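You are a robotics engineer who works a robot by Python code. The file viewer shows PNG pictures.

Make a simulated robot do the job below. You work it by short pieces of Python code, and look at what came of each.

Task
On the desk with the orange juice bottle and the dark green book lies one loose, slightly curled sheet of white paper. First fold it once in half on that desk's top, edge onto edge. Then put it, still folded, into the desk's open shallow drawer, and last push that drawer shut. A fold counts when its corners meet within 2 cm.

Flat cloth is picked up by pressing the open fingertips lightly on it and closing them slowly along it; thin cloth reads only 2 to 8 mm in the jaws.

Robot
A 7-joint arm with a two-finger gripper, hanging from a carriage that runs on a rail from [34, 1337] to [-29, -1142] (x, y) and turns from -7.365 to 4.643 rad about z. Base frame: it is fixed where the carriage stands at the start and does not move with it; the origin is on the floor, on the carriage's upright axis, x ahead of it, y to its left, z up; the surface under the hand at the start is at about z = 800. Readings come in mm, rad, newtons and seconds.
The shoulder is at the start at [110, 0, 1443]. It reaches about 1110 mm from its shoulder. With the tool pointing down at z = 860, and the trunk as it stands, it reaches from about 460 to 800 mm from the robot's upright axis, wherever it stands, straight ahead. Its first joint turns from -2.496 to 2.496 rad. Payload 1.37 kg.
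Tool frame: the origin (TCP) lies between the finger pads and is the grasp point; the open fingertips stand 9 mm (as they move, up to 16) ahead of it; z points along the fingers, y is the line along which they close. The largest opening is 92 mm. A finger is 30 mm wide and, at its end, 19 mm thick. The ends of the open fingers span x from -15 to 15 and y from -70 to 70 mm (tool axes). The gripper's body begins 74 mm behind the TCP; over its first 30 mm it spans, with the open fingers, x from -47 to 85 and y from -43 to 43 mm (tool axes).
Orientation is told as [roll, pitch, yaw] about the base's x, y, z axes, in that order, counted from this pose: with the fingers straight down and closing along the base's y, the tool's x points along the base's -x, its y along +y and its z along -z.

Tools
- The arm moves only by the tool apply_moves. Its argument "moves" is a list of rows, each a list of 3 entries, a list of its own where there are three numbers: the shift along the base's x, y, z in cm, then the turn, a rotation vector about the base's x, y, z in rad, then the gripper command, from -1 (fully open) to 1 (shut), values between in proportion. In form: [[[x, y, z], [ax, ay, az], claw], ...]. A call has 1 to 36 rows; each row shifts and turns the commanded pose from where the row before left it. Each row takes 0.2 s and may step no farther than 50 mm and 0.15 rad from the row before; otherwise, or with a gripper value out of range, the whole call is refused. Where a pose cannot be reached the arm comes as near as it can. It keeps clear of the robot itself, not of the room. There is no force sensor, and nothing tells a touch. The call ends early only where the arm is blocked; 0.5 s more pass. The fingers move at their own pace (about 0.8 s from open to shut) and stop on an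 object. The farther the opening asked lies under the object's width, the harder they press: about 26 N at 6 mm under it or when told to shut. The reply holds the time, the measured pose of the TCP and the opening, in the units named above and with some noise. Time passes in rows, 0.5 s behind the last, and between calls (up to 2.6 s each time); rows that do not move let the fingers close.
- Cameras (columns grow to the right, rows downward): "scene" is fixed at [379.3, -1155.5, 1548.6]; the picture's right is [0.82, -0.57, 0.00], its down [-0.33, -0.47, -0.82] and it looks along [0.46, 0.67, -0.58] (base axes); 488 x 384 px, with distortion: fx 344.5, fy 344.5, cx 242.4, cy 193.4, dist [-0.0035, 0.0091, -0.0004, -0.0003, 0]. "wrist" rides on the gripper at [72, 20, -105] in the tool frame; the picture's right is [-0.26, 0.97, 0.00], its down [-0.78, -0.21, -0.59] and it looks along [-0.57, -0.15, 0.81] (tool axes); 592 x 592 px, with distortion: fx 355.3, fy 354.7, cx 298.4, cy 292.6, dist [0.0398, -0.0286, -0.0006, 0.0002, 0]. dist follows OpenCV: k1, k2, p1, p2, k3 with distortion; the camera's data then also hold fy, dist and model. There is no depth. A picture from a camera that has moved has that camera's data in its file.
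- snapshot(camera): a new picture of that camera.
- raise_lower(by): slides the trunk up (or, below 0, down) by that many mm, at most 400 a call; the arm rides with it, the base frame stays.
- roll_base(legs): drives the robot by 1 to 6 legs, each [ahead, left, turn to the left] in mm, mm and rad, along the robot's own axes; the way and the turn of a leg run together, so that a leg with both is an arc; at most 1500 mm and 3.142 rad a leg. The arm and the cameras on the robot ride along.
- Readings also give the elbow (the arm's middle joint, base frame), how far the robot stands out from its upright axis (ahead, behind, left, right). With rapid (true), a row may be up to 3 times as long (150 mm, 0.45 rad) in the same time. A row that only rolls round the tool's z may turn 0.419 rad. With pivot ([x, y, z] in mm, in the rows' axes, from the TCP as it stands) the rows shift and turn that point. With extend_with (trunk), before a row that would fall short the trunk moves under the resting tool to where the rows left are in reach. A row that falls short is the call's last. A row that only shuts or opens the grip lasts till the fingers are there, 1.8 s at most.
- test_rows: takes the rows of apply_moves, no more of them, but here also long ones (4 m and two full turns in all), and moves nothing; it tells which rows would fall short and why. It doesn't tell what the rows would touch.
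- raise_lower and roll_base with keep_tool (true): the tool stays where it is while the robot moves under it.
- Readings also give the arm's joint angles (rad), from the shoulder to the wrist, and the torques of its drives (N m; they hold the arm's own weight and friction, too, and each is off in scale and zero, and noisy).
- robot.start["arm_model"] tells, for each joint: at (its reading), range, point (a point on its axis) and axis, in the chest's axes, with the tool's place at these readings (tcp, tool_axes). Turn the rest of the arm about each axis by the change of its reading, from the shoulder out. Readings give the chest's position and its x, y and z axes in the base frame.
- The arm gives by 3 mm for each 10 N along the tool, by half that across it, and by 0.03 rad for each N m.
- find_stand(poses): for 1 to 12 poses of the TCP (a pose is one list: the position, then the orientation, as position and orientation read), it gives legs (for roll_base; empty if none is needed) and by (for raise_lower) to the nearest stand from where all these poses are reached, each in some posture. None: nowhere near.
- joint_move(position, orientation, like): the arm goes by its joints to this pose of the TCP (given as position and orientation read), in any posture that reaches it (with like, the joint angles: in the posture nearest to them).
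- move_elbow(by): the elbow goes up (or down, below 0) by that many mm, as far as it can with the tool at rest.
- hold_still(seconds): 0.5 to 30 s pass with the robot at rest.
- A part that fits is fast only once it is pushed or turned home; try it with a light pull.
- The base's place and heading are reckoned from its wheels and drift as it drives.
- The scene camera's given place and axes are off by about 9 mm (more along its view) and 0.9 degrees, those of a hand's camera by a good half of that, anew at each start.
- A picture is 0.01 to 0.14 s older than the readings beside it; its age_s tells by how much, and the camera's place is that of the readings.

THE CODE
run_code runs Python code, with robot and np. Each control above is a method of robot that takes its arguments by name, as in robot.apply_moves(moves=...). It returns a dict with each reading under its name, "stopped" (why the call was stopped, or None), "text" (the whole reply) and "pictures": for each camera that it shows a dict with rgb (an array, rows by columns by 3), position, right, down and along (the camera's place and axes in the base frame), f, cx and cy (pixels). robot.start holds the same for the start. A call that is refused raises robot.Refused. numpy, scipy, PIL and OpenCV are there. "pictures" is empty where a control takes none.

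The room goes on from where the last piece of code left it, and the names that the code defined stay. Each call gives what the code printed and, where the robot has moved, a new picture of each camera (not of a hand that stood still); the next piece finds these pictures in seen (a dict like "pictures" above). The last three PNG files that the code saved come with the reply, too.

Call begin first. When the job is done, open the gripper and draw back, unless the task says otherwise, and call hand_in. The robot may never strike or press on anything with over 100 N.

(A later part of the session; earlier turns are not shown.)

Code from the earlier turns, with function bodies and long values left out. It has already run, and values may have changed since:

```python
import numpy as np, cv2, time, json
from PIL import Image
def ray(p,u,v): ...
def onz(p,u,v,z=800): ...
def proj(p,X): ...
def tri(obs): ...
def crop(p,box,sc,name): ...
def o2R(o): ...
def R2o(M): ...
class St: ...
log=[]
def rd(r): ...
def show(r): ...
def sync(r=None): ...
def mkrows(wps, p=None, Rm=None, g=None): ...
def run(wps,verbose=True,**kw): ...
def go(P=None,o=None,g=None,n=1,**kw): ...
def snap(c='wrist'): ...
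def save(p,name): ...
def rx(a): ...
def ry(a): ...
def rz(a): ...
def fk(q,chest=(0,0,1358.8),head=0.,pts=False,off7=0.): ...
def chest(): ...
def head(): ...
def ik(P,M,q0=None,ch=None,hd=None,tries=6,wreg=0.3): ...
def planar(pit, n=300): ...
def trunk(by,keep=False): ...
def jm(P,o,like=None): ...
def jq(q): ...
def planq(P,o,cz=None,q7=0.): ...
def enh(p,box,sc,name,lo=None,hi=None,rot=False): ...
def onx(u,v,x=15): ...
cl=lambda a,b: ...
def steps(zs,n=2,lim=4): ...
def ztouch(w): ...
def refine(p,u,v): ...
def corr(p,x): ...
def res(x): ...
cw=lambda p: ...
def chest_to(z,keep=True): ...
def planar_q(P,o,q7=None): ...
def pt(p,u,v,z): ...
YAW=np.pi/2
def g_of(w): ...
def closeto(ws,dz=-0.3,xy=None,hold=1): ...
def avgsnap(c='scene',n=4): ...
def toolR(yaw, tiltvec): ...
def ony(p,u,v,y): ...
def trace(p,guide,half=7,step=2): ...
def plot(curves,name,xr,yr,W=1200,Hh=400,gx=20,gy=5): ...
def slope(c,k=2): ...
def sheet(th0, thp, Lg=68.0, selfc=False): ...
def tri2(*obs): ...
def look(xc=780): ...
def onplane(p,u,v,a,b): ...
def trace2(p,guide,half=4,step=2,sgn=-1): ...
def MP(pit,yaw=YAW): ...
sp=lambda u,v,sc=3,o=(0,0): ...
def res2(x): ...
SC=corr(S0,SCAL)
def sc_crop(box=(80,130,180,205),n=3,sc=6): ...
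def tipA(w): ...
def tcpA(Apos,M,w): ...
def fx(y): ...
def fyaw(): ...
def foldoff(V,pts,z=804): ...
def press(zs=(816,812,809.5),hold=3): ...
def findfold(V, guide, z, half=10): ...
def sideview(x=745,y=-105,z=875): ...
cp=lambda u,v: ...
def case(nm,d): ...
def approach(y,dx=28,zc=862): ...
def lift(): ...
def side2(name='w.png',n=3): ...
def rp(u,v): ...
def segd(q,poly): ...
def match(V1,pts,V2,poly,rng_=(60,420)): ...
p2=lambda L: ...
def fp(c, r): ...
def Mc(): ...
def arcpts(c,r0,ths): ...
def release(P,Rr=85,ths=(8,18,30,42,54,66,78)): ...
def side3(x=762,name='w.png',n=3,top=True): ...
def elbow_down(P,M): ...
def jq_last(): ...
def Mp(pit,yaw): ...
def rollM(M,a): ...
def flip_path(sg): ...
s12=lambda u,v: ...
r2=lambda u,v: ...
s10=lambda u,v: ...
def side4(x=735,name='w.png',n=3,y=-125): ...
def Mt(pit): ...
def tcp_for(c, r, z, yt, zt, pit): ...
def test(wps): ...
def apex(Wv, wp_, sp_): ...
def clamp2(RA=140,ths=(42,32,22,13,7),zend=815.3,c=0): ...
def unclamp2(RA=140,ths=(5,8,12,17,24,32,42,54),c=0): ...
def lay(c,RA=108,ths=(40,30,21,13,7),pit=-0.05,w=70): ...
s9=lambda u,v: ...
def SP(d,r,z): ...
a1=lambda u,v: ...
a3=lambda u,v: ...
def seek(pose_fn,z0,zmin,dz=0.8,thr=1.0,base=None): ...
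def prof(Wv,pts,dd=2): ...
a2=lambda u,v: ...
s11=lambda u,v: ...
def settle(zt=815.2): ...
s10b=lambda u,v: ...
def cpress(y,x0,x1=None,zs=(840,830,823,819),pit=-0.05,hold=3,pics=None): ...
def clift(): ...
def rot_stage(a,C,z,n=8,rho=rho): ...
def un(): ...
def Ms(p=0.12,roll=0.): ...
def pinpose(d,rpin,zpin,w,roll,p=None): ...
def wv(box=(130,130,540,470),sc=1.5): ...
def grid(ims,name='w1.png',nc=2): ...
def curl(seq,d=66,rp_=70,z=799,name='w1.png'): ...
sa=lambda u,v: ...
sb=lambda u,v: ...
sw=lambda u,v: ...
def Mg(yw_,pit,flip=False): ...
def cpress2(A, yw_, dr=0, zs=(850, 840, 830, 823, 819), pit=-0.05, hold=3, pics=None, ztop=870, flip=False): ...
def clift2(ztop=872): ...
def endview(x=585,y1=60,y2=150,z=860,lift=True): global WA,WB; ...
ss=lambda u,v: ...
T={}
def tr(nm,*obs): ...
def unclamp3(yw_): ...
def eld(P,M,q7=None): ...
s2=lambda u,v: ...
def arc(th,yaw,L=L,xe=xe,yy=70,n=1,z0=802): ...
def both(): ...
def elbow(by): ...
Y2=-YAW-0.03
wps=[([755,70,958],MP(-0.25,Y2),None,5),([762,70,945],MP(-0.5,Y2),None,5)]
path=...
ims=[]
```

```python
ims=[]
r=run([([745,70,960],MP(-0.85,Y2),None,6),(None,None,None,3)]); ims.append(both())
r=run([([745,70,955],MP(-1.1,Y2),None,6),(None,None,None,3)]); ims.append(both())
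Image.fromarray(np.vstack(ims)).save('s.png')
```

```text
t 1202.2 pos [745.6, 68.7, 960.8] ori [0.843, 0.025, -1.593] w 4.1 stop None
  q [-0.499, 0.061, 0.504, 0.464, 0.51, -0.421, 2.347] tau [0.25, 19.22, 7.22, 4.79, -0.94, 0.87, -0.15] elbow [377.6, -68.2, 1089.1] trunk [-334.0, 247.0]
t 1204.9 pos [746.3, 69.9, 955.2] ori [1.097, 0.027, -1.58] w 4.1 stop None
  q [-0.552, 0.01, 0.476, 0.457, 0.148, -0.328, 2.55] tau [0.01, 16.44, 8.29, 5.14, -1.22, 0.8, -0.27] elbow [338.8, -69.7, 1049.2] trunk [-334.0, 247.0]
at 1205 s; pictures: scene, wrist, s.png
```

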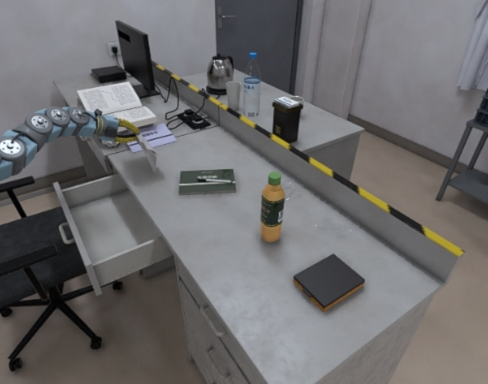

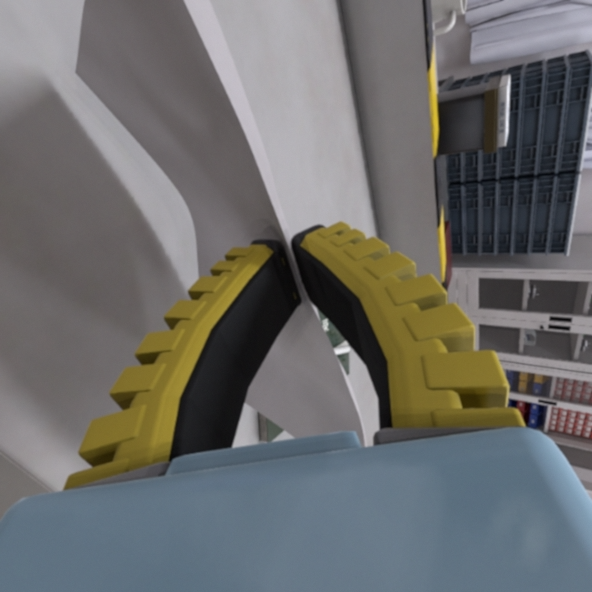

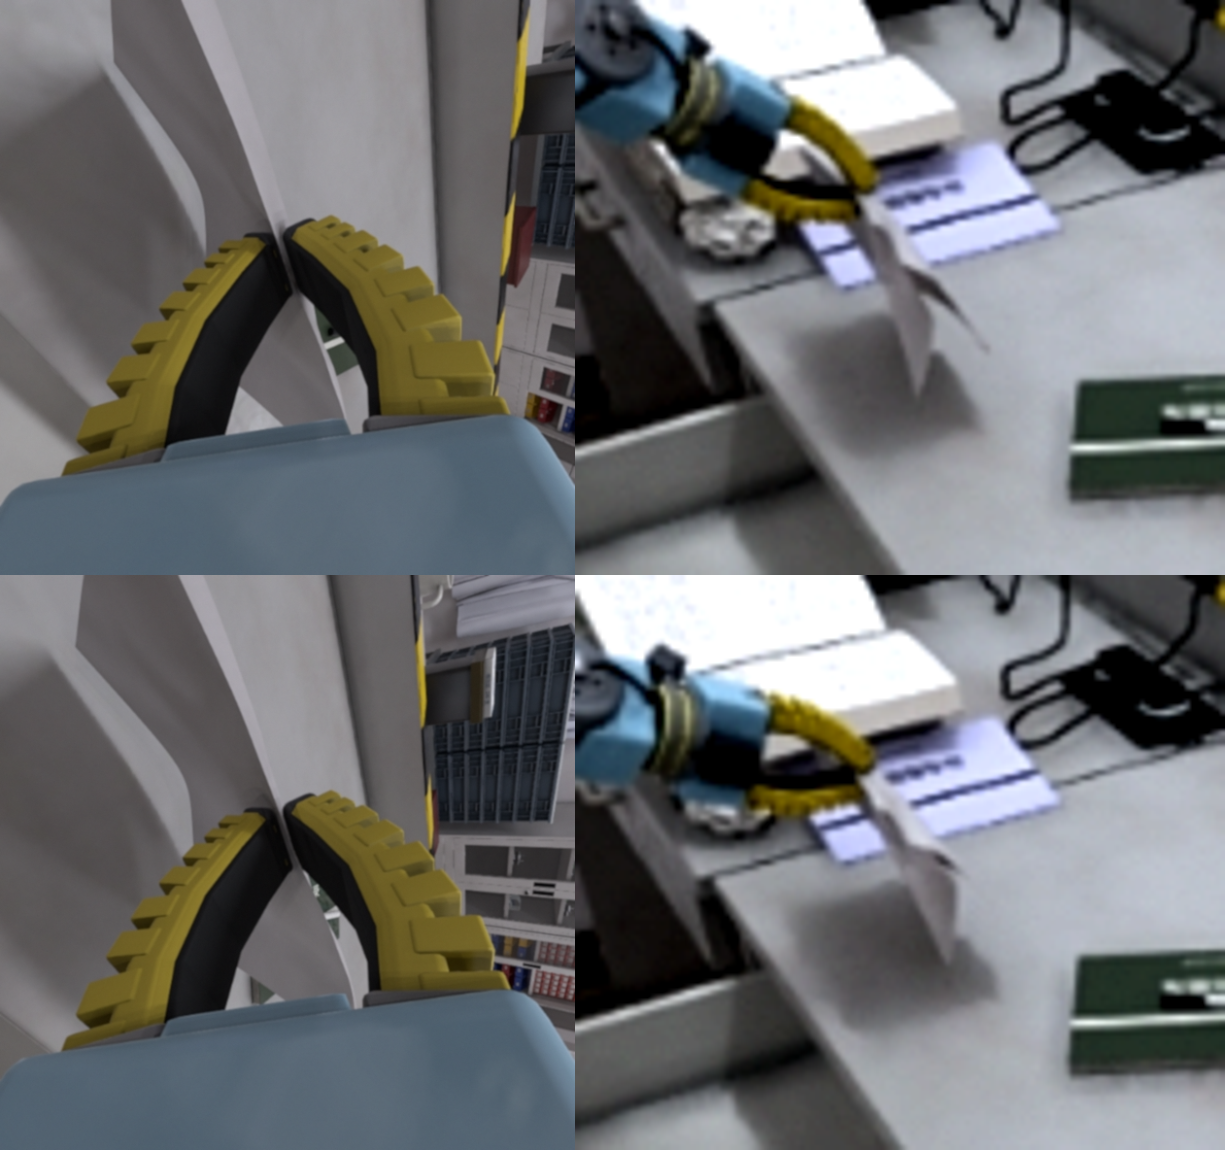

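```python
ims=[]
r=run([([735,70,935],None,None,4),([712,70,918],None,None,5),(None,None,None,2)]); ims.append(both())
r=run([([690,70,900],None,None,5),(None,None,None,2)]); ims.append(both())
Image.fromarray(np.vstack(ims)).save('s.png')
```

```text
t 1207.7 pos [712.2, 70.1, 919.0] ori [1.098, 0.027, -1.581] w 4.1 stop None
  q [-0.531, -0.017, 0.408, 0.468, -0.003, -0.319, 2.566] tau [-0.78, 15.15, 7.59, 5.7, -1.07, 0.85, -0.24] elbow [310.2, -68.5, 1019.5] trunk [-334.0, 247.0]
t 1211.5 pos [691.9, 70.1, 901.6] ori [1.098, 0.029, -1.58] w 4.1 stop None
  q [-0.525, -0.037, 0.382, 0.475, -0.08, -0.314, 2.588] tau [-0.29, 13.48, 6.77, 7.26, -1.15, 0.98, -0.15] elbow [287.8, -70.3, 1005.9] trunk [-334.0, 247.0]
at 1212 s; pictures: scene, wrist, s.png
```

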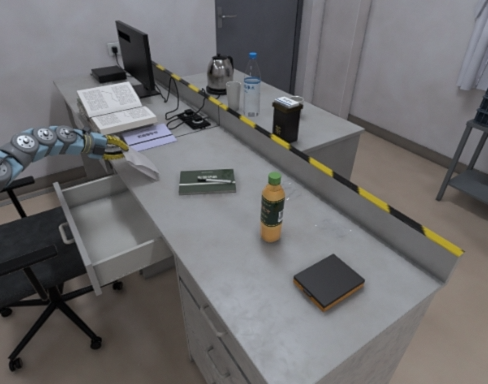

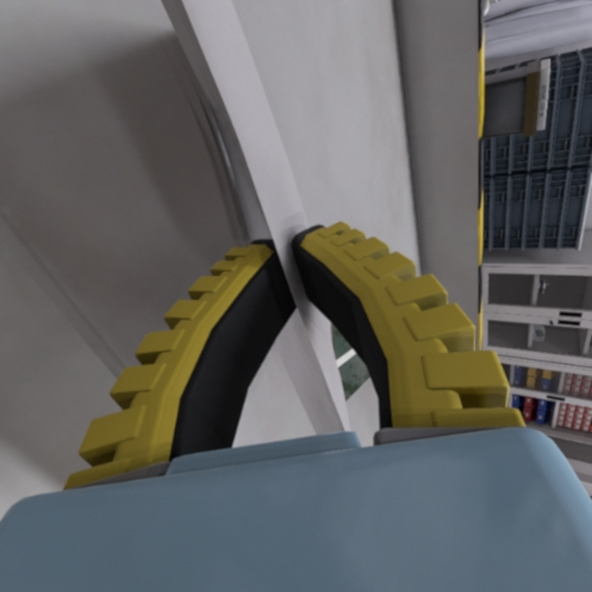

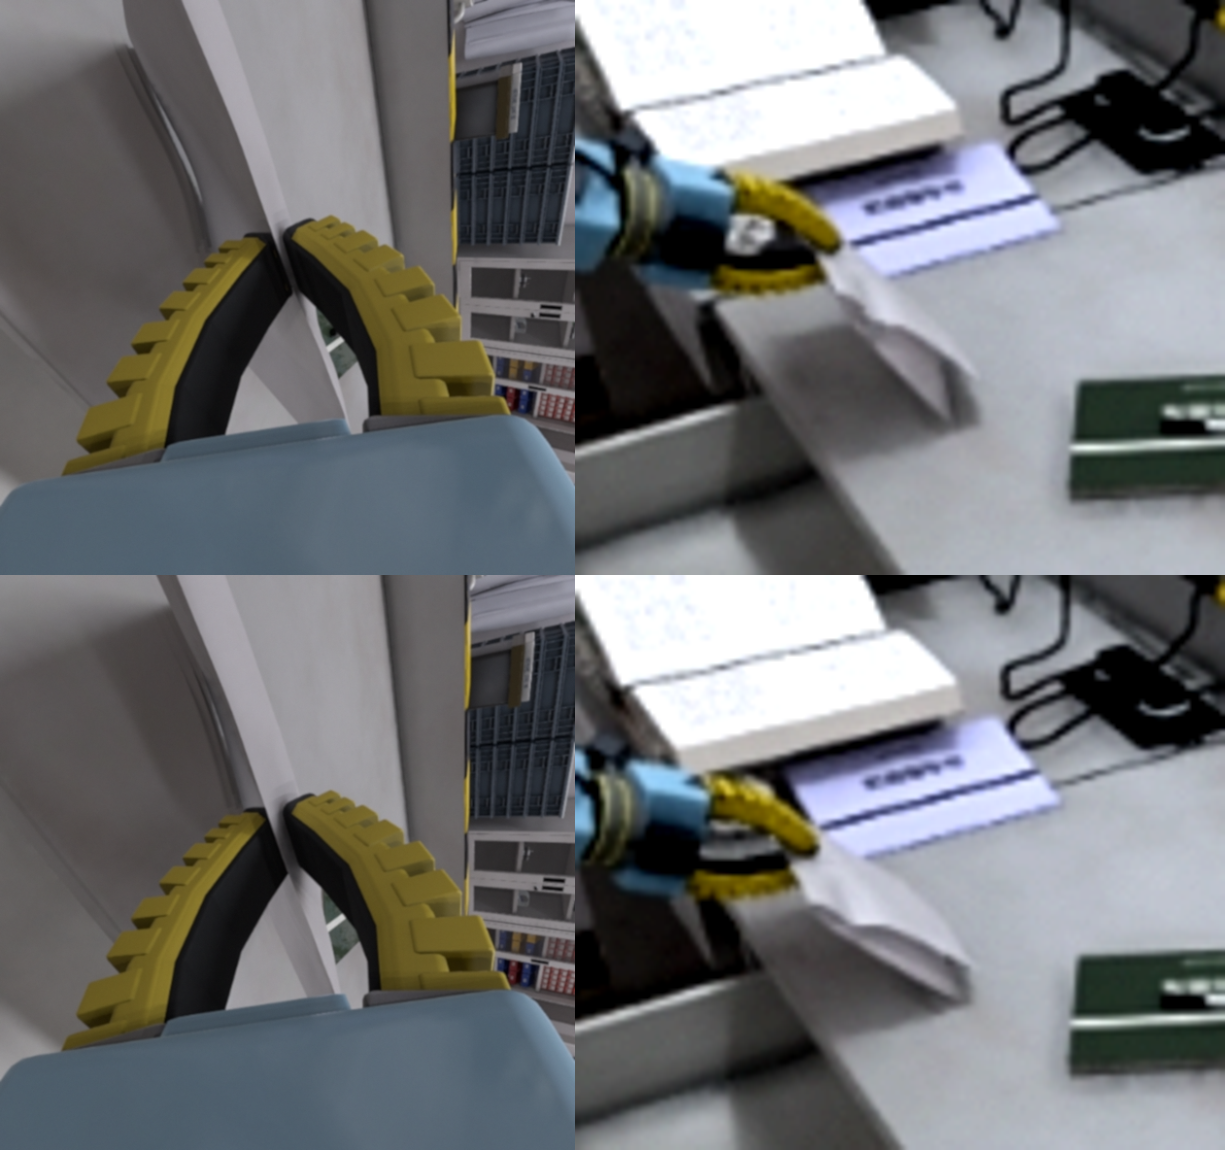

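```python
ims=[]
wps=[([668,70,875],MP(-1.15,Y2),None,5),([650,70,848],MP(-1.25,Y2),None,5),([639,70,826],None,None,4),([636,70,816],None,None,3),(None,None,None,2)]
if test(wps+[([590,70,825],None,None,1)]):
    r=run(wps); ims.append(both())
    for w in (10,20,34): r=run([(None,None,g_of(w),1),(None,None,None,3)],verbose=False)
    r=run([(None,None,g_of(60),1),(None,None,None,3),([590,70,822],None,None,6),(None,None,None,3)]); ims.append(both())
    Image.fromarray(np.vstack(ims)).save('s.png')
```

```text
every row is in reach
t 1215.5 pos [636.7, 69.5, 818.9] ori [1.244, 0.028, -1.574] w 4.1 stop None
  q [-0.302, -0.058, 0.028, 0.414, -0.808, -0.126, 2.527] tau [0.07, 11.81, -0.38, 9.97, -0.61, 0.75, -0.18] elbow [180.3, 9.8, 927.0] trunk [-334.0, 247.0]
t 1223.9 pos [588.7, 69.6, 823.7] ori [1.241, 0.031, -1.573] w 60.5 stop None
  q [-0.304, -0.101, -0.003, 0.45, -0.838, -0.127, 2.492] tau [-0.33, 8.77, -0.74, 9.27, -0.58, 0.88, -0.23] elbow [135.4, 8.1, 928.3] trunk [-334.0, 247.0]
at 1224 s; pictures: scene, wrist, s.png
```

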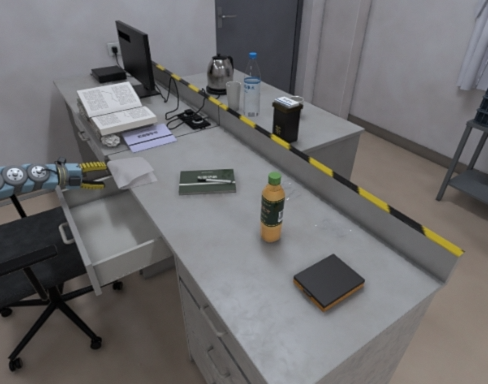

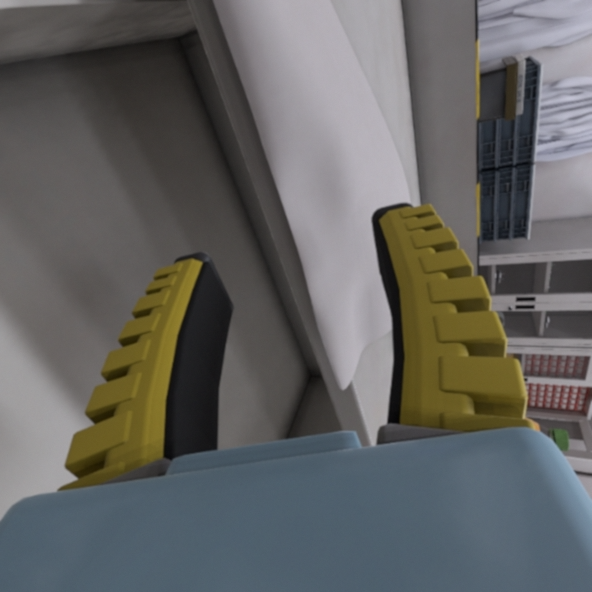

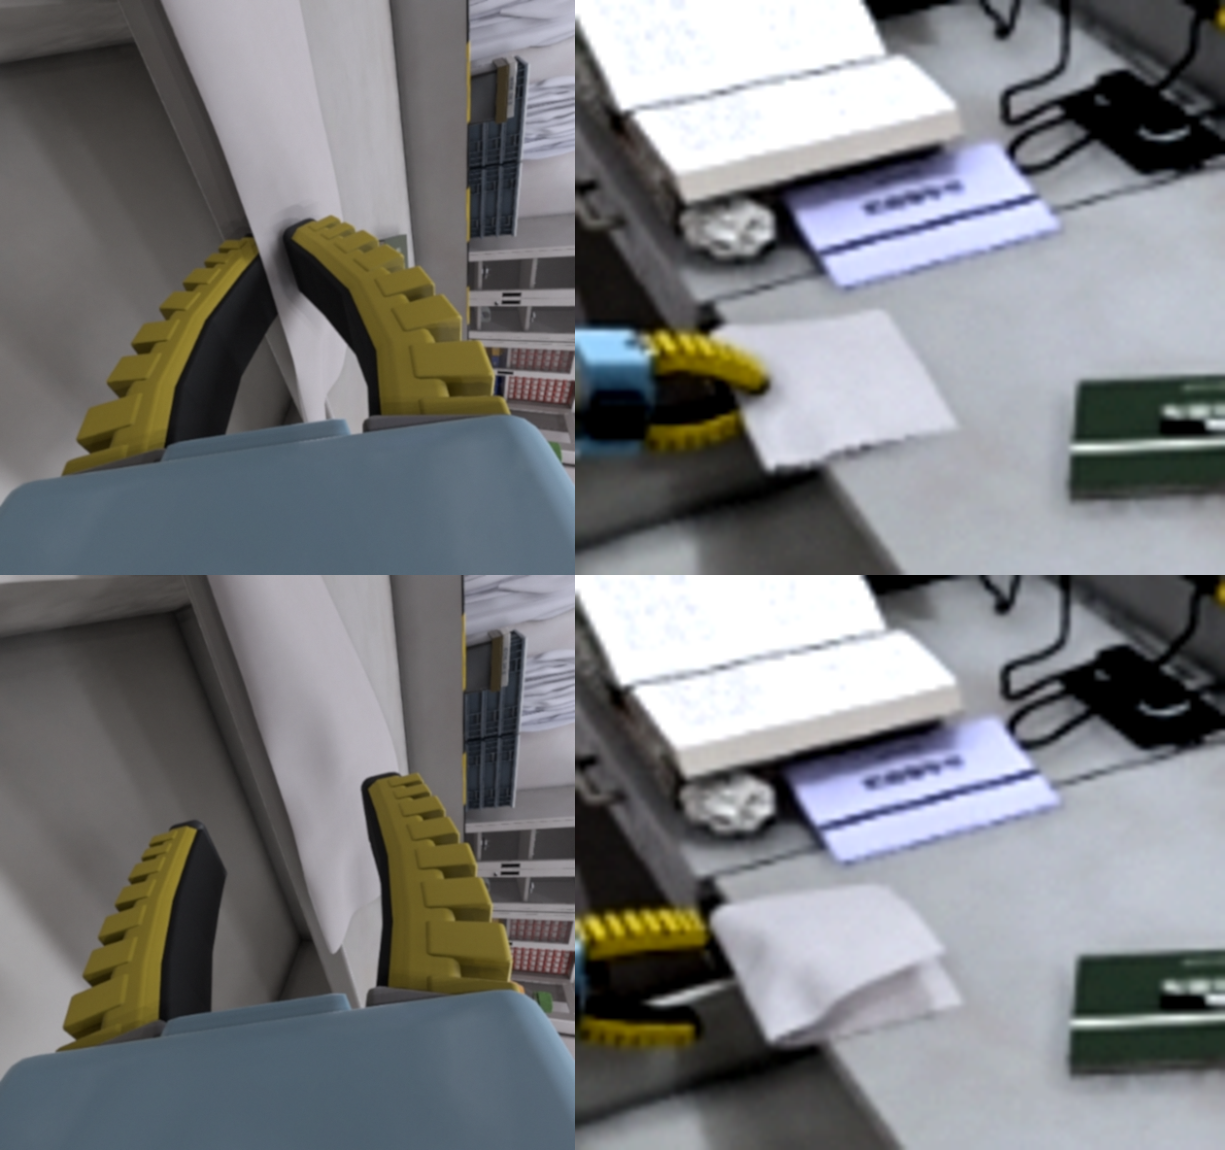

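```python
r=go([590,70,900],g=-1,n=5,verbose=False)
r=go([610,70,950],MP(-0.6,-YAW),n=8,verbose=False)
r=go([660,60,970],MP(0,-YAW+0.3),n=8)
r=go([680,0,970],MP(0,0),n=12)
r=elbow(-60)
r=go([690,-110,950],MP(0,YAW),n=14)
V=side4(680)
Image.fromarray(sc_crop(box=(90,110,210,210),n=3,sc=7)).save('s.png')
```

```text
t 1229.6 pos [660.0, 60.8, 970.5] ori [-0.006, 0.005, -1.269] w 91.7 stop None
  q [-0.635, 0.194, 0.586, 0.349, 1.084, -0.695, 1.726] tau [-0.07, 19.95, 10.03, 2.54, -0.07, 0.1, -0.17] elbow [462.7, -38.6, 1185.1] trunk [-340.0, 241.0]
t 1232.3 pos [680.1, 0.5, 969.7] ori [0.001, 0.006, 0.001] w 91.7 stop None
  q [-0.553, 0.213, 0.565, 0.326, 0.983, -0.693, 0.279] tau [-0.6, 20.74, 10.08, 4.96, -0.05, 0.13, -0.24] elbow [466.3, -61.3, 1185.5] trunk [-340.0, 241.0]
t 1232.8 pos [680.5, 0.8, 969.9] ori [-0.001, 0.006, 0.0] w 91.7 stop None
  q [-0.555, 0.213, 0.565, 0.326, 0.983, -0.693, 0.281] tau [-0.5, 19.33, 9.94, 3.86, -0.15, -0.08, 0.0] elbow [468.6, -58.7, 1183.6] trunk [-340.0, 241.0]
t 1236.1 pos [690.1, -111.5, 951.6] ori [-0.001, -0.002, 1.572] w 91.7 stop None
  q [-0.333, 0.234, 0.489, 0.305, 0.798, -0.682, -1.562] tau [-0.9, 22.3, 9.27, 5.49, -0.24, -0.01, -0.2] elbow [466.4, -114.9, 1170.5] trunk [-340.0, 241.0]
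at 1241 s; pictures: scene, wrist, w.png, s.png
```

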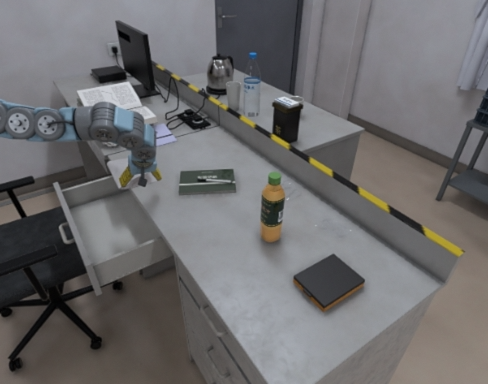

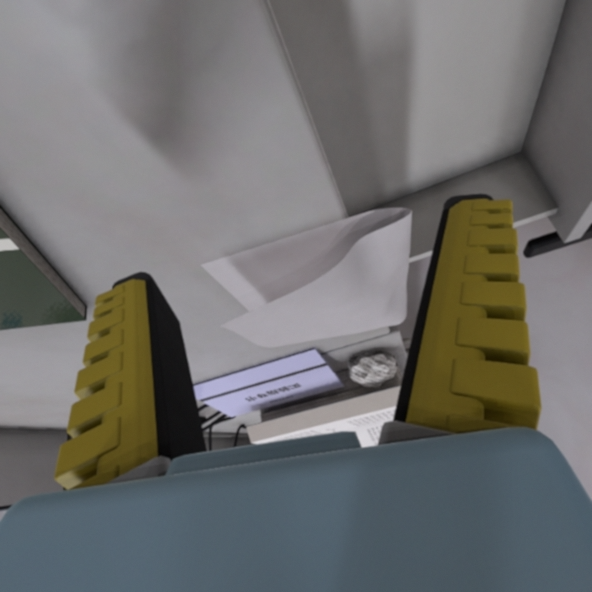

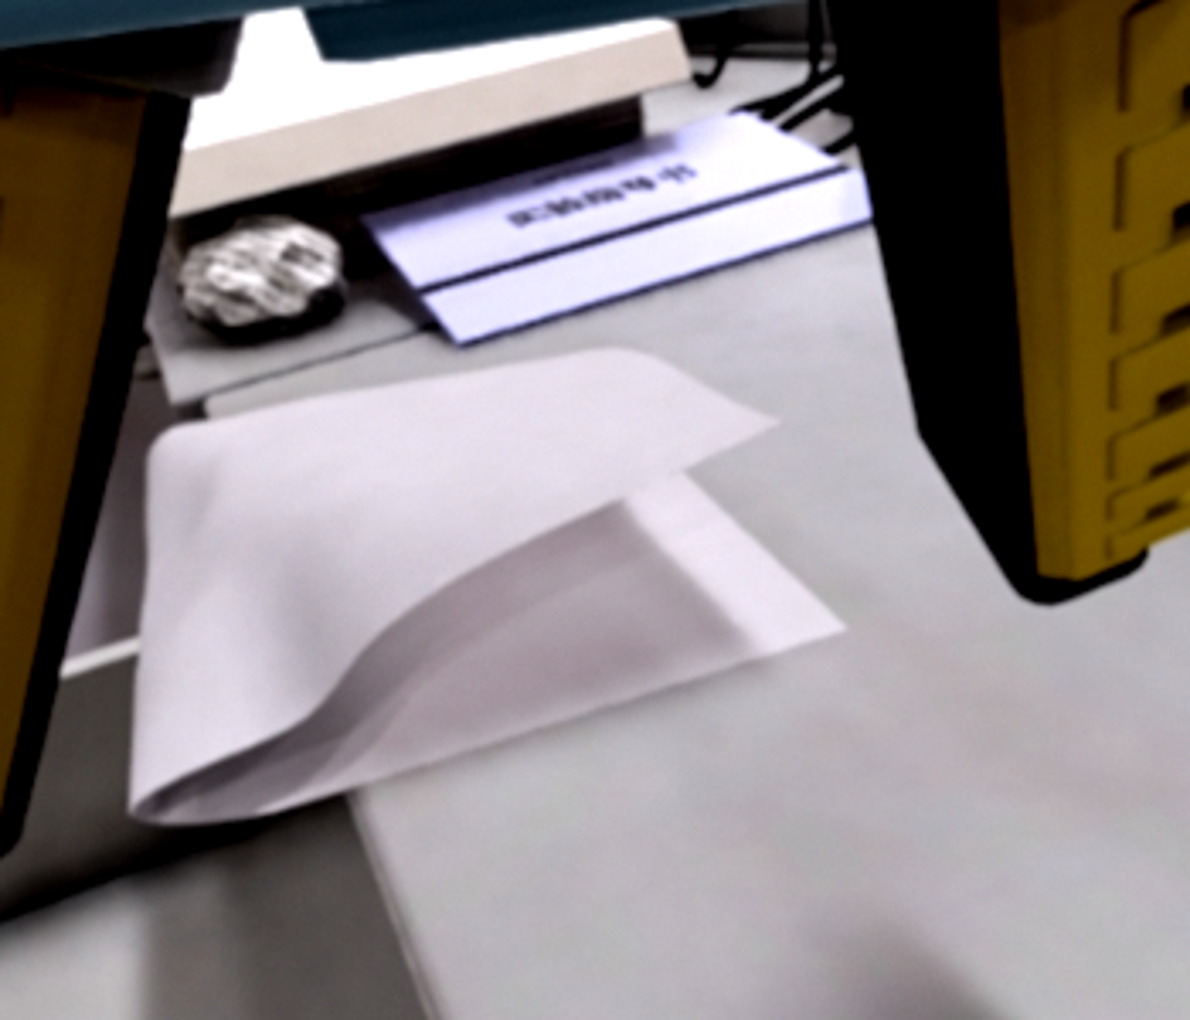

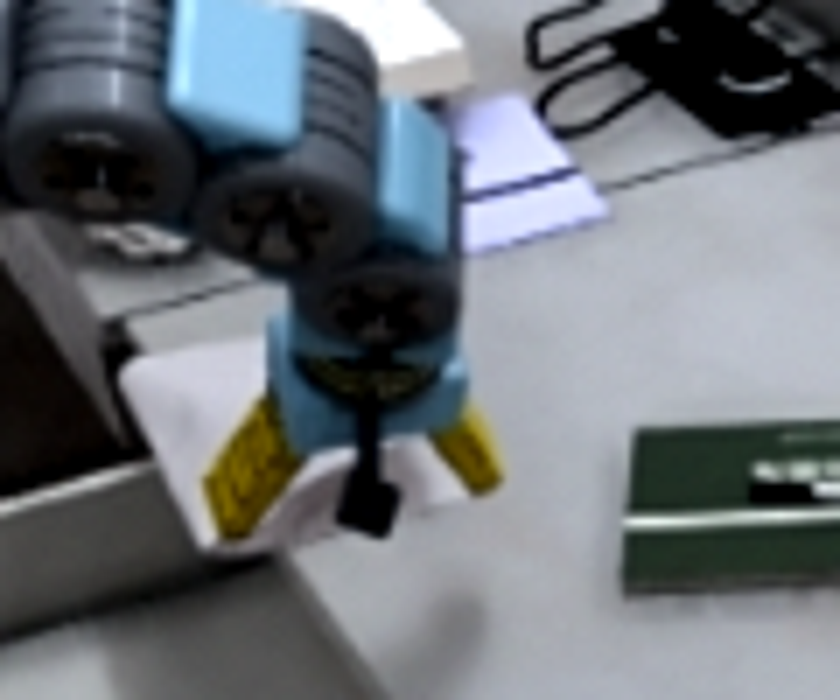

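```python
print(onz(V,*rp(846,628),801).round(0), ony(V,*rp(781,421),-35).round(0), ony(V,*rp(130,808),-35).round(0), ony(V,*rp(150,450),174).round(0))
r=go([690,-110,950],MP(0,YAW),n=6,verbose=False)
r=elbow(-80)
r=go([700,60,950],Mp(-0.3,0),n=16)
r=elbow(-60)
W2=cw(avgsnap('wrist',2))
r=go([640,70,950],n=4)
W3=cw(avgsnap('wrist',2)); Image.fromarray(W3['rgb']).resize((1184,1184),Image.BICUBIC).save('w.png')
Image.fromarray(sc_crop(box=(90,110,210,210),n=3,sc=7)).save('s.png')
```

```text
[763. -52. 801.] [763. -35. 842.] [621. -35. 811.] [641. 174. 809.]
t 1243.7 pos [689.7, -109.3, 950.7] ori [-0.003, -0.001, 1.573] w 91.7 stop None
  q [-0.363, 0.234, 0.513, 0.302, 0.833, -0.682, -1.557] tau [-0.6, 20.95, 10.21, 5.46, -0.09, 0.16, -0.23] elbow [465.5, -111.1, 1168.5] trunk [-340.0, 241.0]
t 1247.4 pos [697.8, 59.5, 951.8] ori [-0.001, -0.294, 0.003] w 91.7 stop None
  q [-0.49, 0.15, 0.504, 0.415, 0.885, -0.607, 0.518] tau [0.42, 19.17, 7.57, 5.02, -0.28, 0.32, -0.21] elbow [433.2, -54.0, 1146.3] trunk [-339.0, 242.0]
t 1249.0 pos [699.5, 59.0, 952.0] ori [-0.001, -0.296, 0.001] w 91.7 stop None
  q [-0.239, 0.166, 0.215, 0.466, 0.398, -0.684, 0.33] tau [-1.19, 22.08, 2.06, 6.8, -0.25, 0.52, -0.08] elbow [433.5, -15.7, 1098.3] trunk [-339.0, 242.0]
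t 1250.2 pos [639.8, 70.8, 951.9] ori [0.001, -0.296, 0.001] w 91.7 stop None
  q [-0.264, 0.119, 0.353, 0.527, 0.728, -0.686, 0.593] tau [0.52, 18.96, 2.55, 5.72, -0.51, 0.53, -0.26] elbow [397.0, -56.6, 1105.3] trunk [-339.0, 242.0]
at 1250 s; pictures: scene, wrist, w.png, s.png
```

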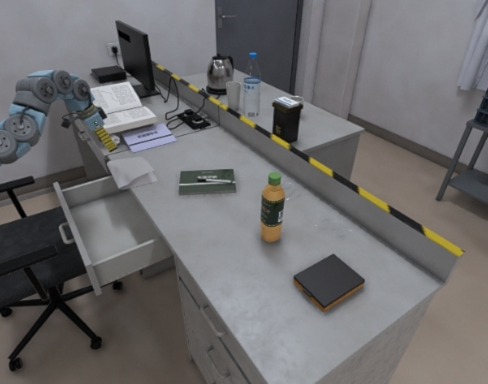

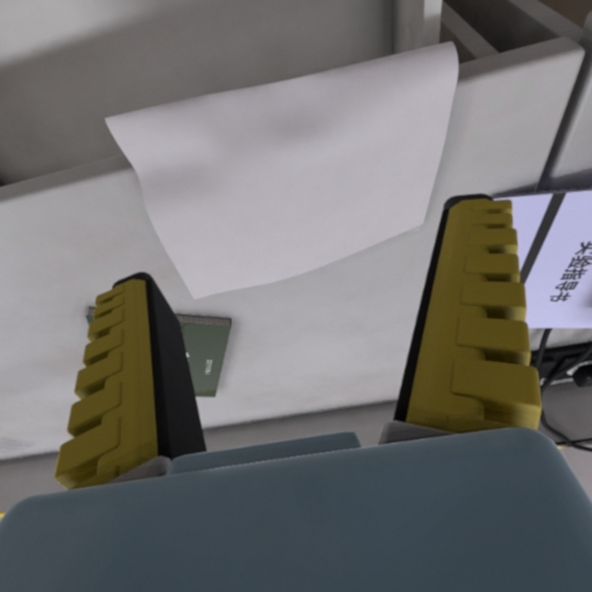

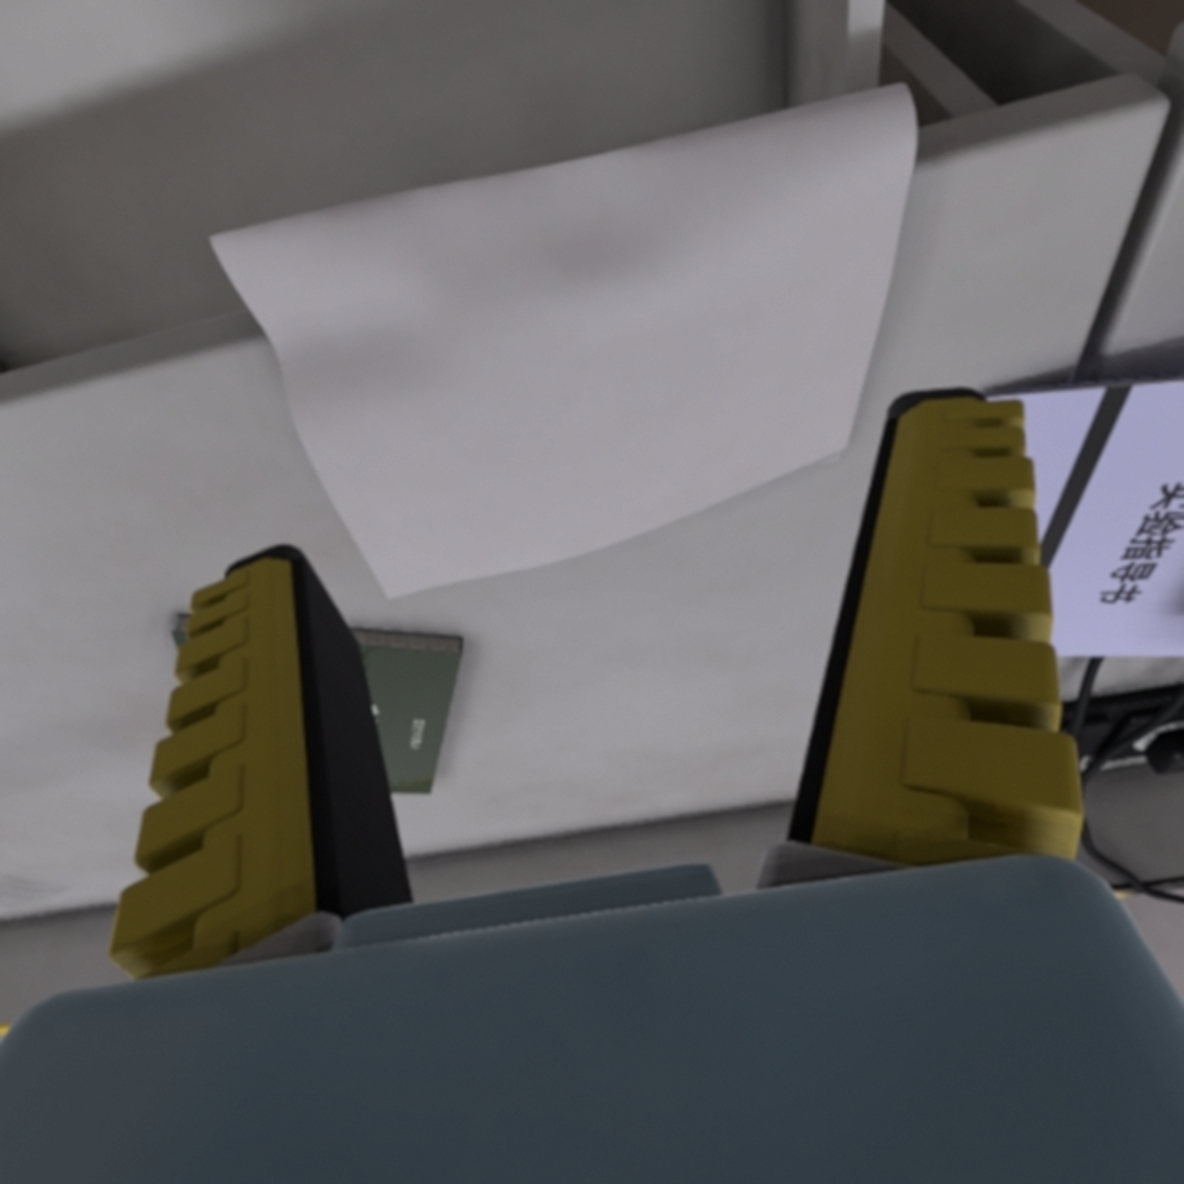

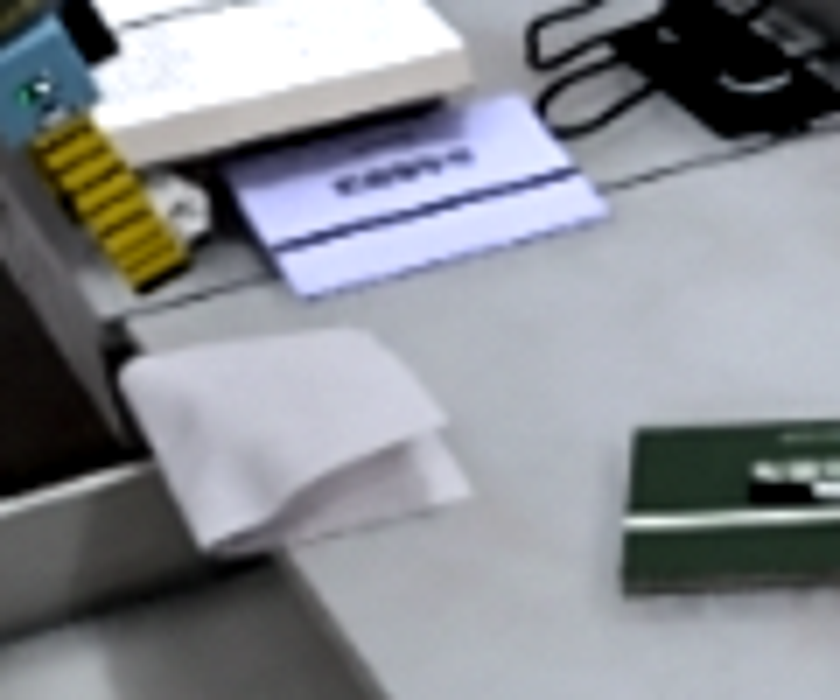

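```python
tr('apexS',(W3,*s2(210,238)),(V,*rp(130,808)),(SC,*ss(206,550)))
tr('topS',(W3,*s2(390,598)),(V,*rp(781,421)),(SC,*ss(447,424)))
tr('apexN',(W3,*s2(905,84)),(V,*rp(147,465)))
print(onz(W3,*s2(847,448),803).round(0))
fold=[T['apexS'][:2],np.array([634.,172.])]; yw=fyaw()-np.pi/2; print(yw,fp(0,0))
r=go([*fp(0,100),900],Mp(-0.4,yw),n=8,verbose=False)
chest_to(1385)
r=clamp2(135,ths=(30,22,16,11,7),zend=814); settle(814.8)
ims=[both()]
curyaw=[yw]
Image.fromarray(np.vstack(ims)).save('s.png')
```

```text
apexS [619.4 -33.3 808. ] [0.3, 1.9, 1.8]
topS [757.5 -43.  843.8] [0.5, 2.0, 2.2]
apexN [638.  172.7 804.6] [0.8, 0.8]
[775. 161. 803.]
-0.07111271716757672 [626.689  69.368]
t 1253.3 pos [725.7, 61.5, 902.4] ori [-0.004, -0.395, -0.068] w 91.7 stop None
  q [-0.539, 0.143, 0.487, 0.4, 0.75, -0.564, 0.569] tau [-0.72, 19.45, 8.61, 4.97, -0.59, 0.41, -0.29] elbow [435.6, -40.7, 1091.6] trunk [-304.0, 277.0]
t 1257.5 pos [742.2, 60.5, 816.0] ori [-0.004, -0.395, -0.068] w 91.7 stop None
  q [-0.661, 0.141, 0.443, 0.307, 0.625, -0.471, 0.459] tau [-0.02, 19.72, 10.91, 5.56, -0.52, 0.57, -0.04] elbow [431.8, -13.1, 1051.3] trunk [-304.0, 277.0]
settled [742.3, 59.9, 814.5] 812.8 20.4
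at 1258 s; pictures: scene, wrist, s.png
```

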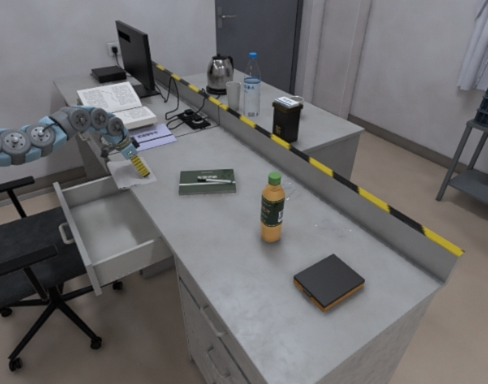

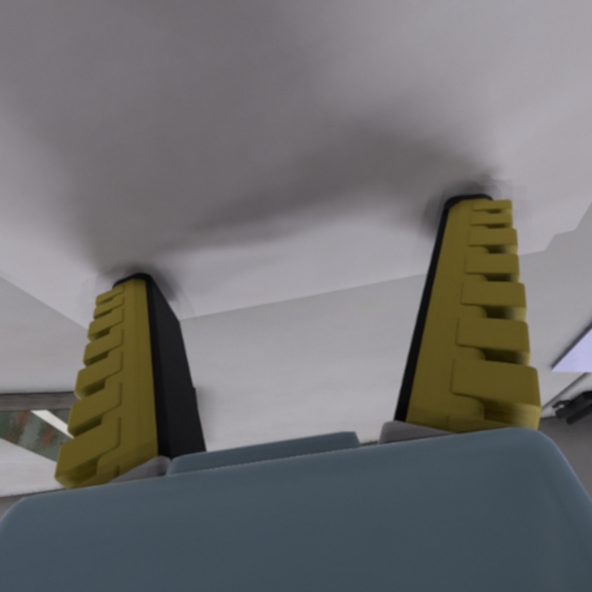

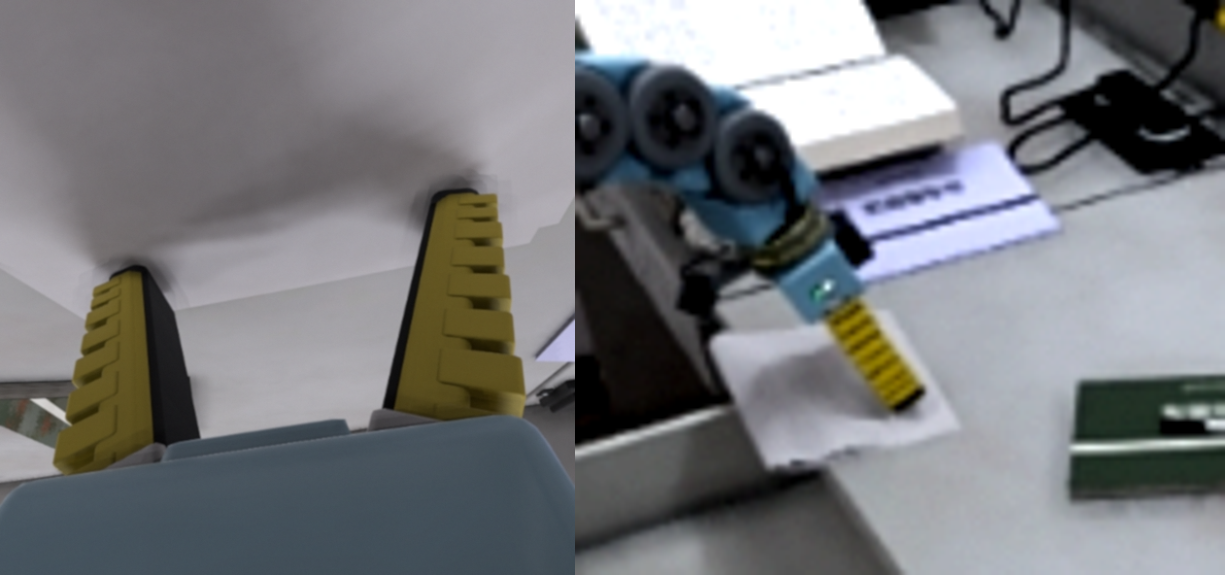

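```python
rot_stage(-0.03,np.array([736.,72.]),813.2,rho=45,n=5); settle(814.8)
rot_stage(0.0,np.array([774.,80.]),813.2,rho=45,n=5); settle(814.8)
ims=[both()]
yw=0.0
r=unclamp2(115,ths=(5,8,12,17,24,32,42,54))
ims.append(both()); Image.fromarray(np.vstack(ims)).save('s1.png')
r=go([720,60,950],n=5,verbose=False)
trunk(1410-chest()[2])
r=go([700,-60,950],MP(0,YAW-0.4),n=12,verbose=False)
V=side4(740)
```

```text
-0.03 [779.6, 69.3, 814.8] [-0.003, -0.397, -0.028] [0.13, 20.61, 10.81, 4.32, -0.17, 0.5, -0.16]
settled [779.6, 69.3, 814.8] 813.2 20.61
0.0 [816.6, 78.2, 814.8] [-0.003, -0.401, 0.0] [-0.81, 23.28, 9.32, 7.07, -0.24, 0.62, -0.17]
settled [816.6, 78.2, 814.8] 813.2 23.28
t 1268.0 pos [771.6, 80.0, 902.8] ori [0.001, -0.398, -0.002] w 91.7 stop None
  q [-0.663, 0.19, 0.48, 0.318, 0.686, -0.529, 0.372] tau [0.24, 21.74, 8.9, 5.87, -0.29, 0.52, -0.27] elbow [467.7, -0.3, 1101.8] trunk [-304.0, 277.0]
t 1270.4 pos [719.0, 58.0, 973.5] ori [0.001, -0.396, 0.0] w 91.7 stop None
  q [-0.464, 0.161, 0.518, 0.435, 0.885, -0.6, 0.545] tau [0.18, 21.48, 7.79, 3.37, -0.55, 0.55, -0.2] elbow [436.7, -58.1, 1142.1] trunk [-325.0, 256.0]
at 1279 s; pictures: scene, wrist, s1.png, w.png
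```

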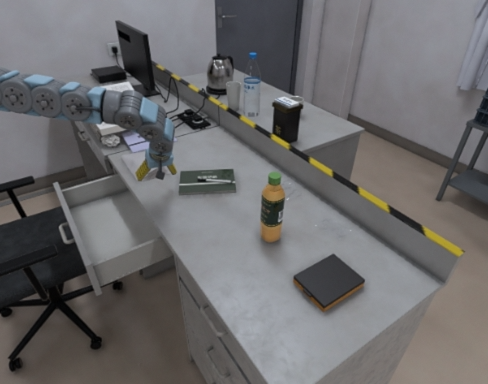

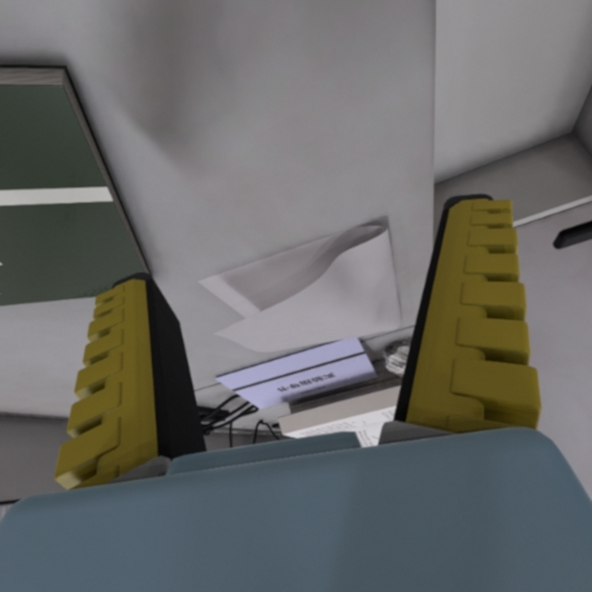

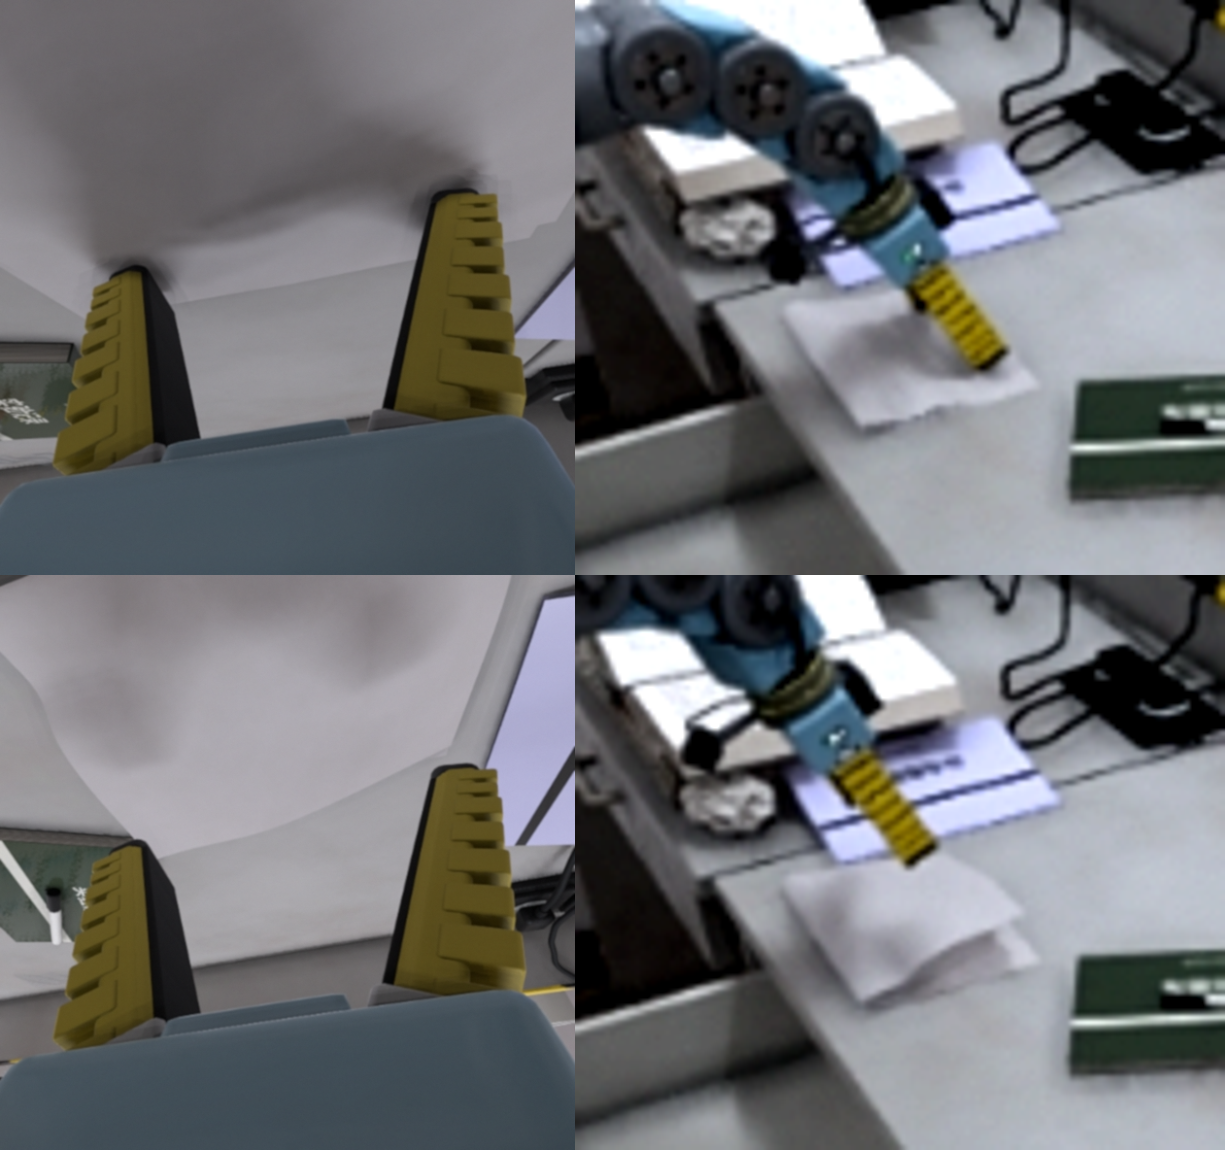

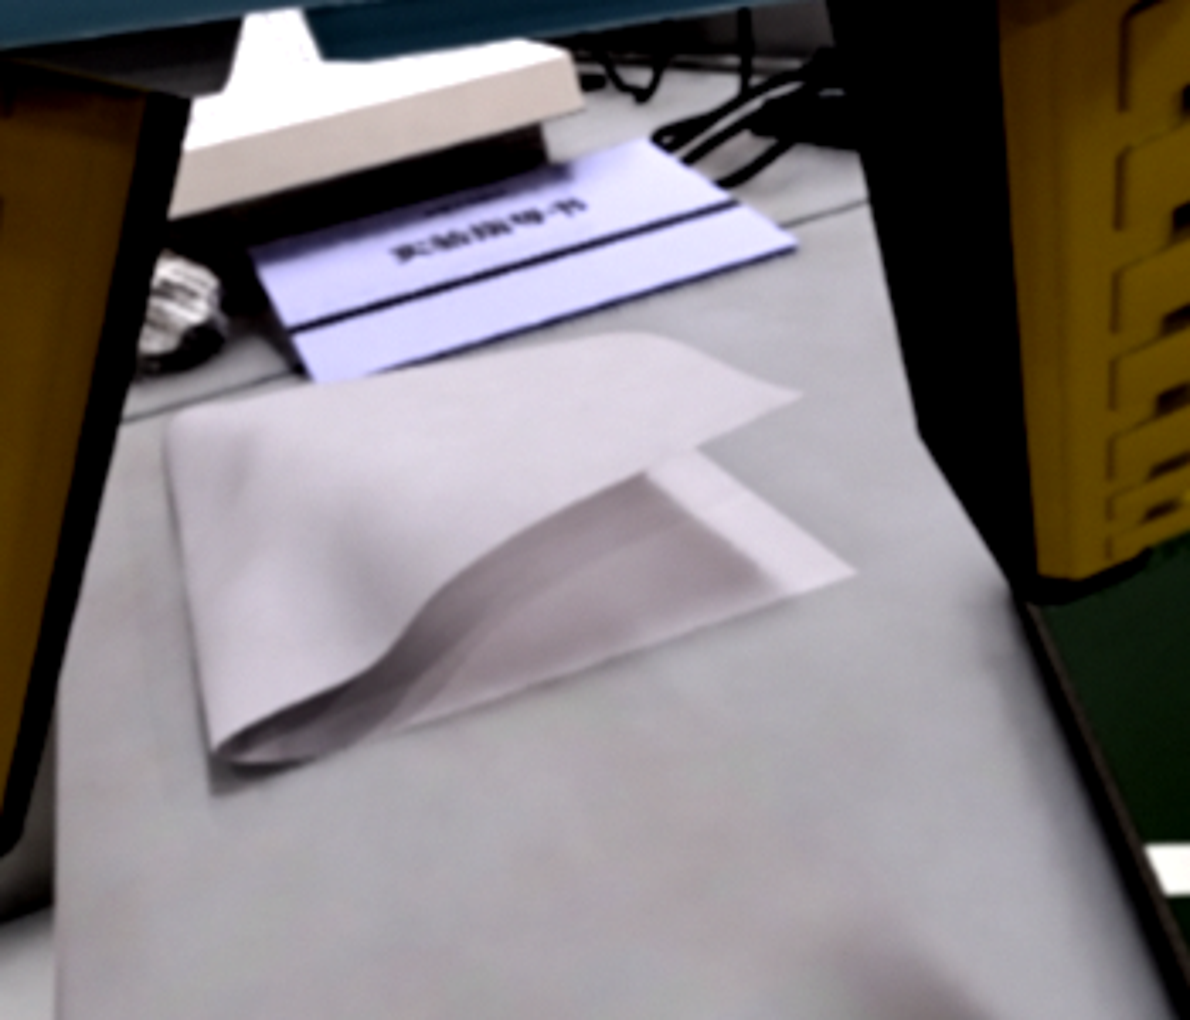

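```python
A_=onz(V,*rp(215,757),808); B_=onz(V,*rp(167,440),806); print(A_.round(0),B_.round(0),onz(V,*rp(856,572),801).round(0),ony(V,*rp(802,396),-25).round(0))
r=go([700,-110,950],MP(0,YAW),n=6,verbose=False)
r=elbow(-80)
r=go([730,70,930],MP(0,YAW),n=8,g=g_of(70))
W3=cw(avgsnap('wrist',2)); enh(W3,(60,0,560,440),2.4,'w.png',70,180)
```

```text
[695. -23. 808.] [704. 191. 806.] [837. -33. 801.] [833. -25. 842.]
t 1281.5 pos [699.0, -110.7, 951.8] ori [-0.003, 0.004, 1.567] w 91.7 stop None
  q [-0.426, 0.248, 0.539, 0.279, 0.812, -0.681, -1.595] tau [-0.17, 20.73, 9.86, 4.67, -0.08, 0.01, -0.22] elbow [474.4, -103.9, 1171.9] trunk [-319.0, 262.0]
t 1283.6 pos [727.5, 68.9, 933.2] ori [-0.007, 0.003, 1.566] w 70.6 stop None
  q [-0.749, 0.281, 0.497, 0.227, 0.637, -0.648, -1.407] tau [-0.15, 22.92, 9.01, 5.6, -0.12, 0.03, -0.2] elbow [505.4, 33.1, 1170.3] trunk [-319.0, 262.0]
at 1284 s; pictures: scene, wrist, w.png
```

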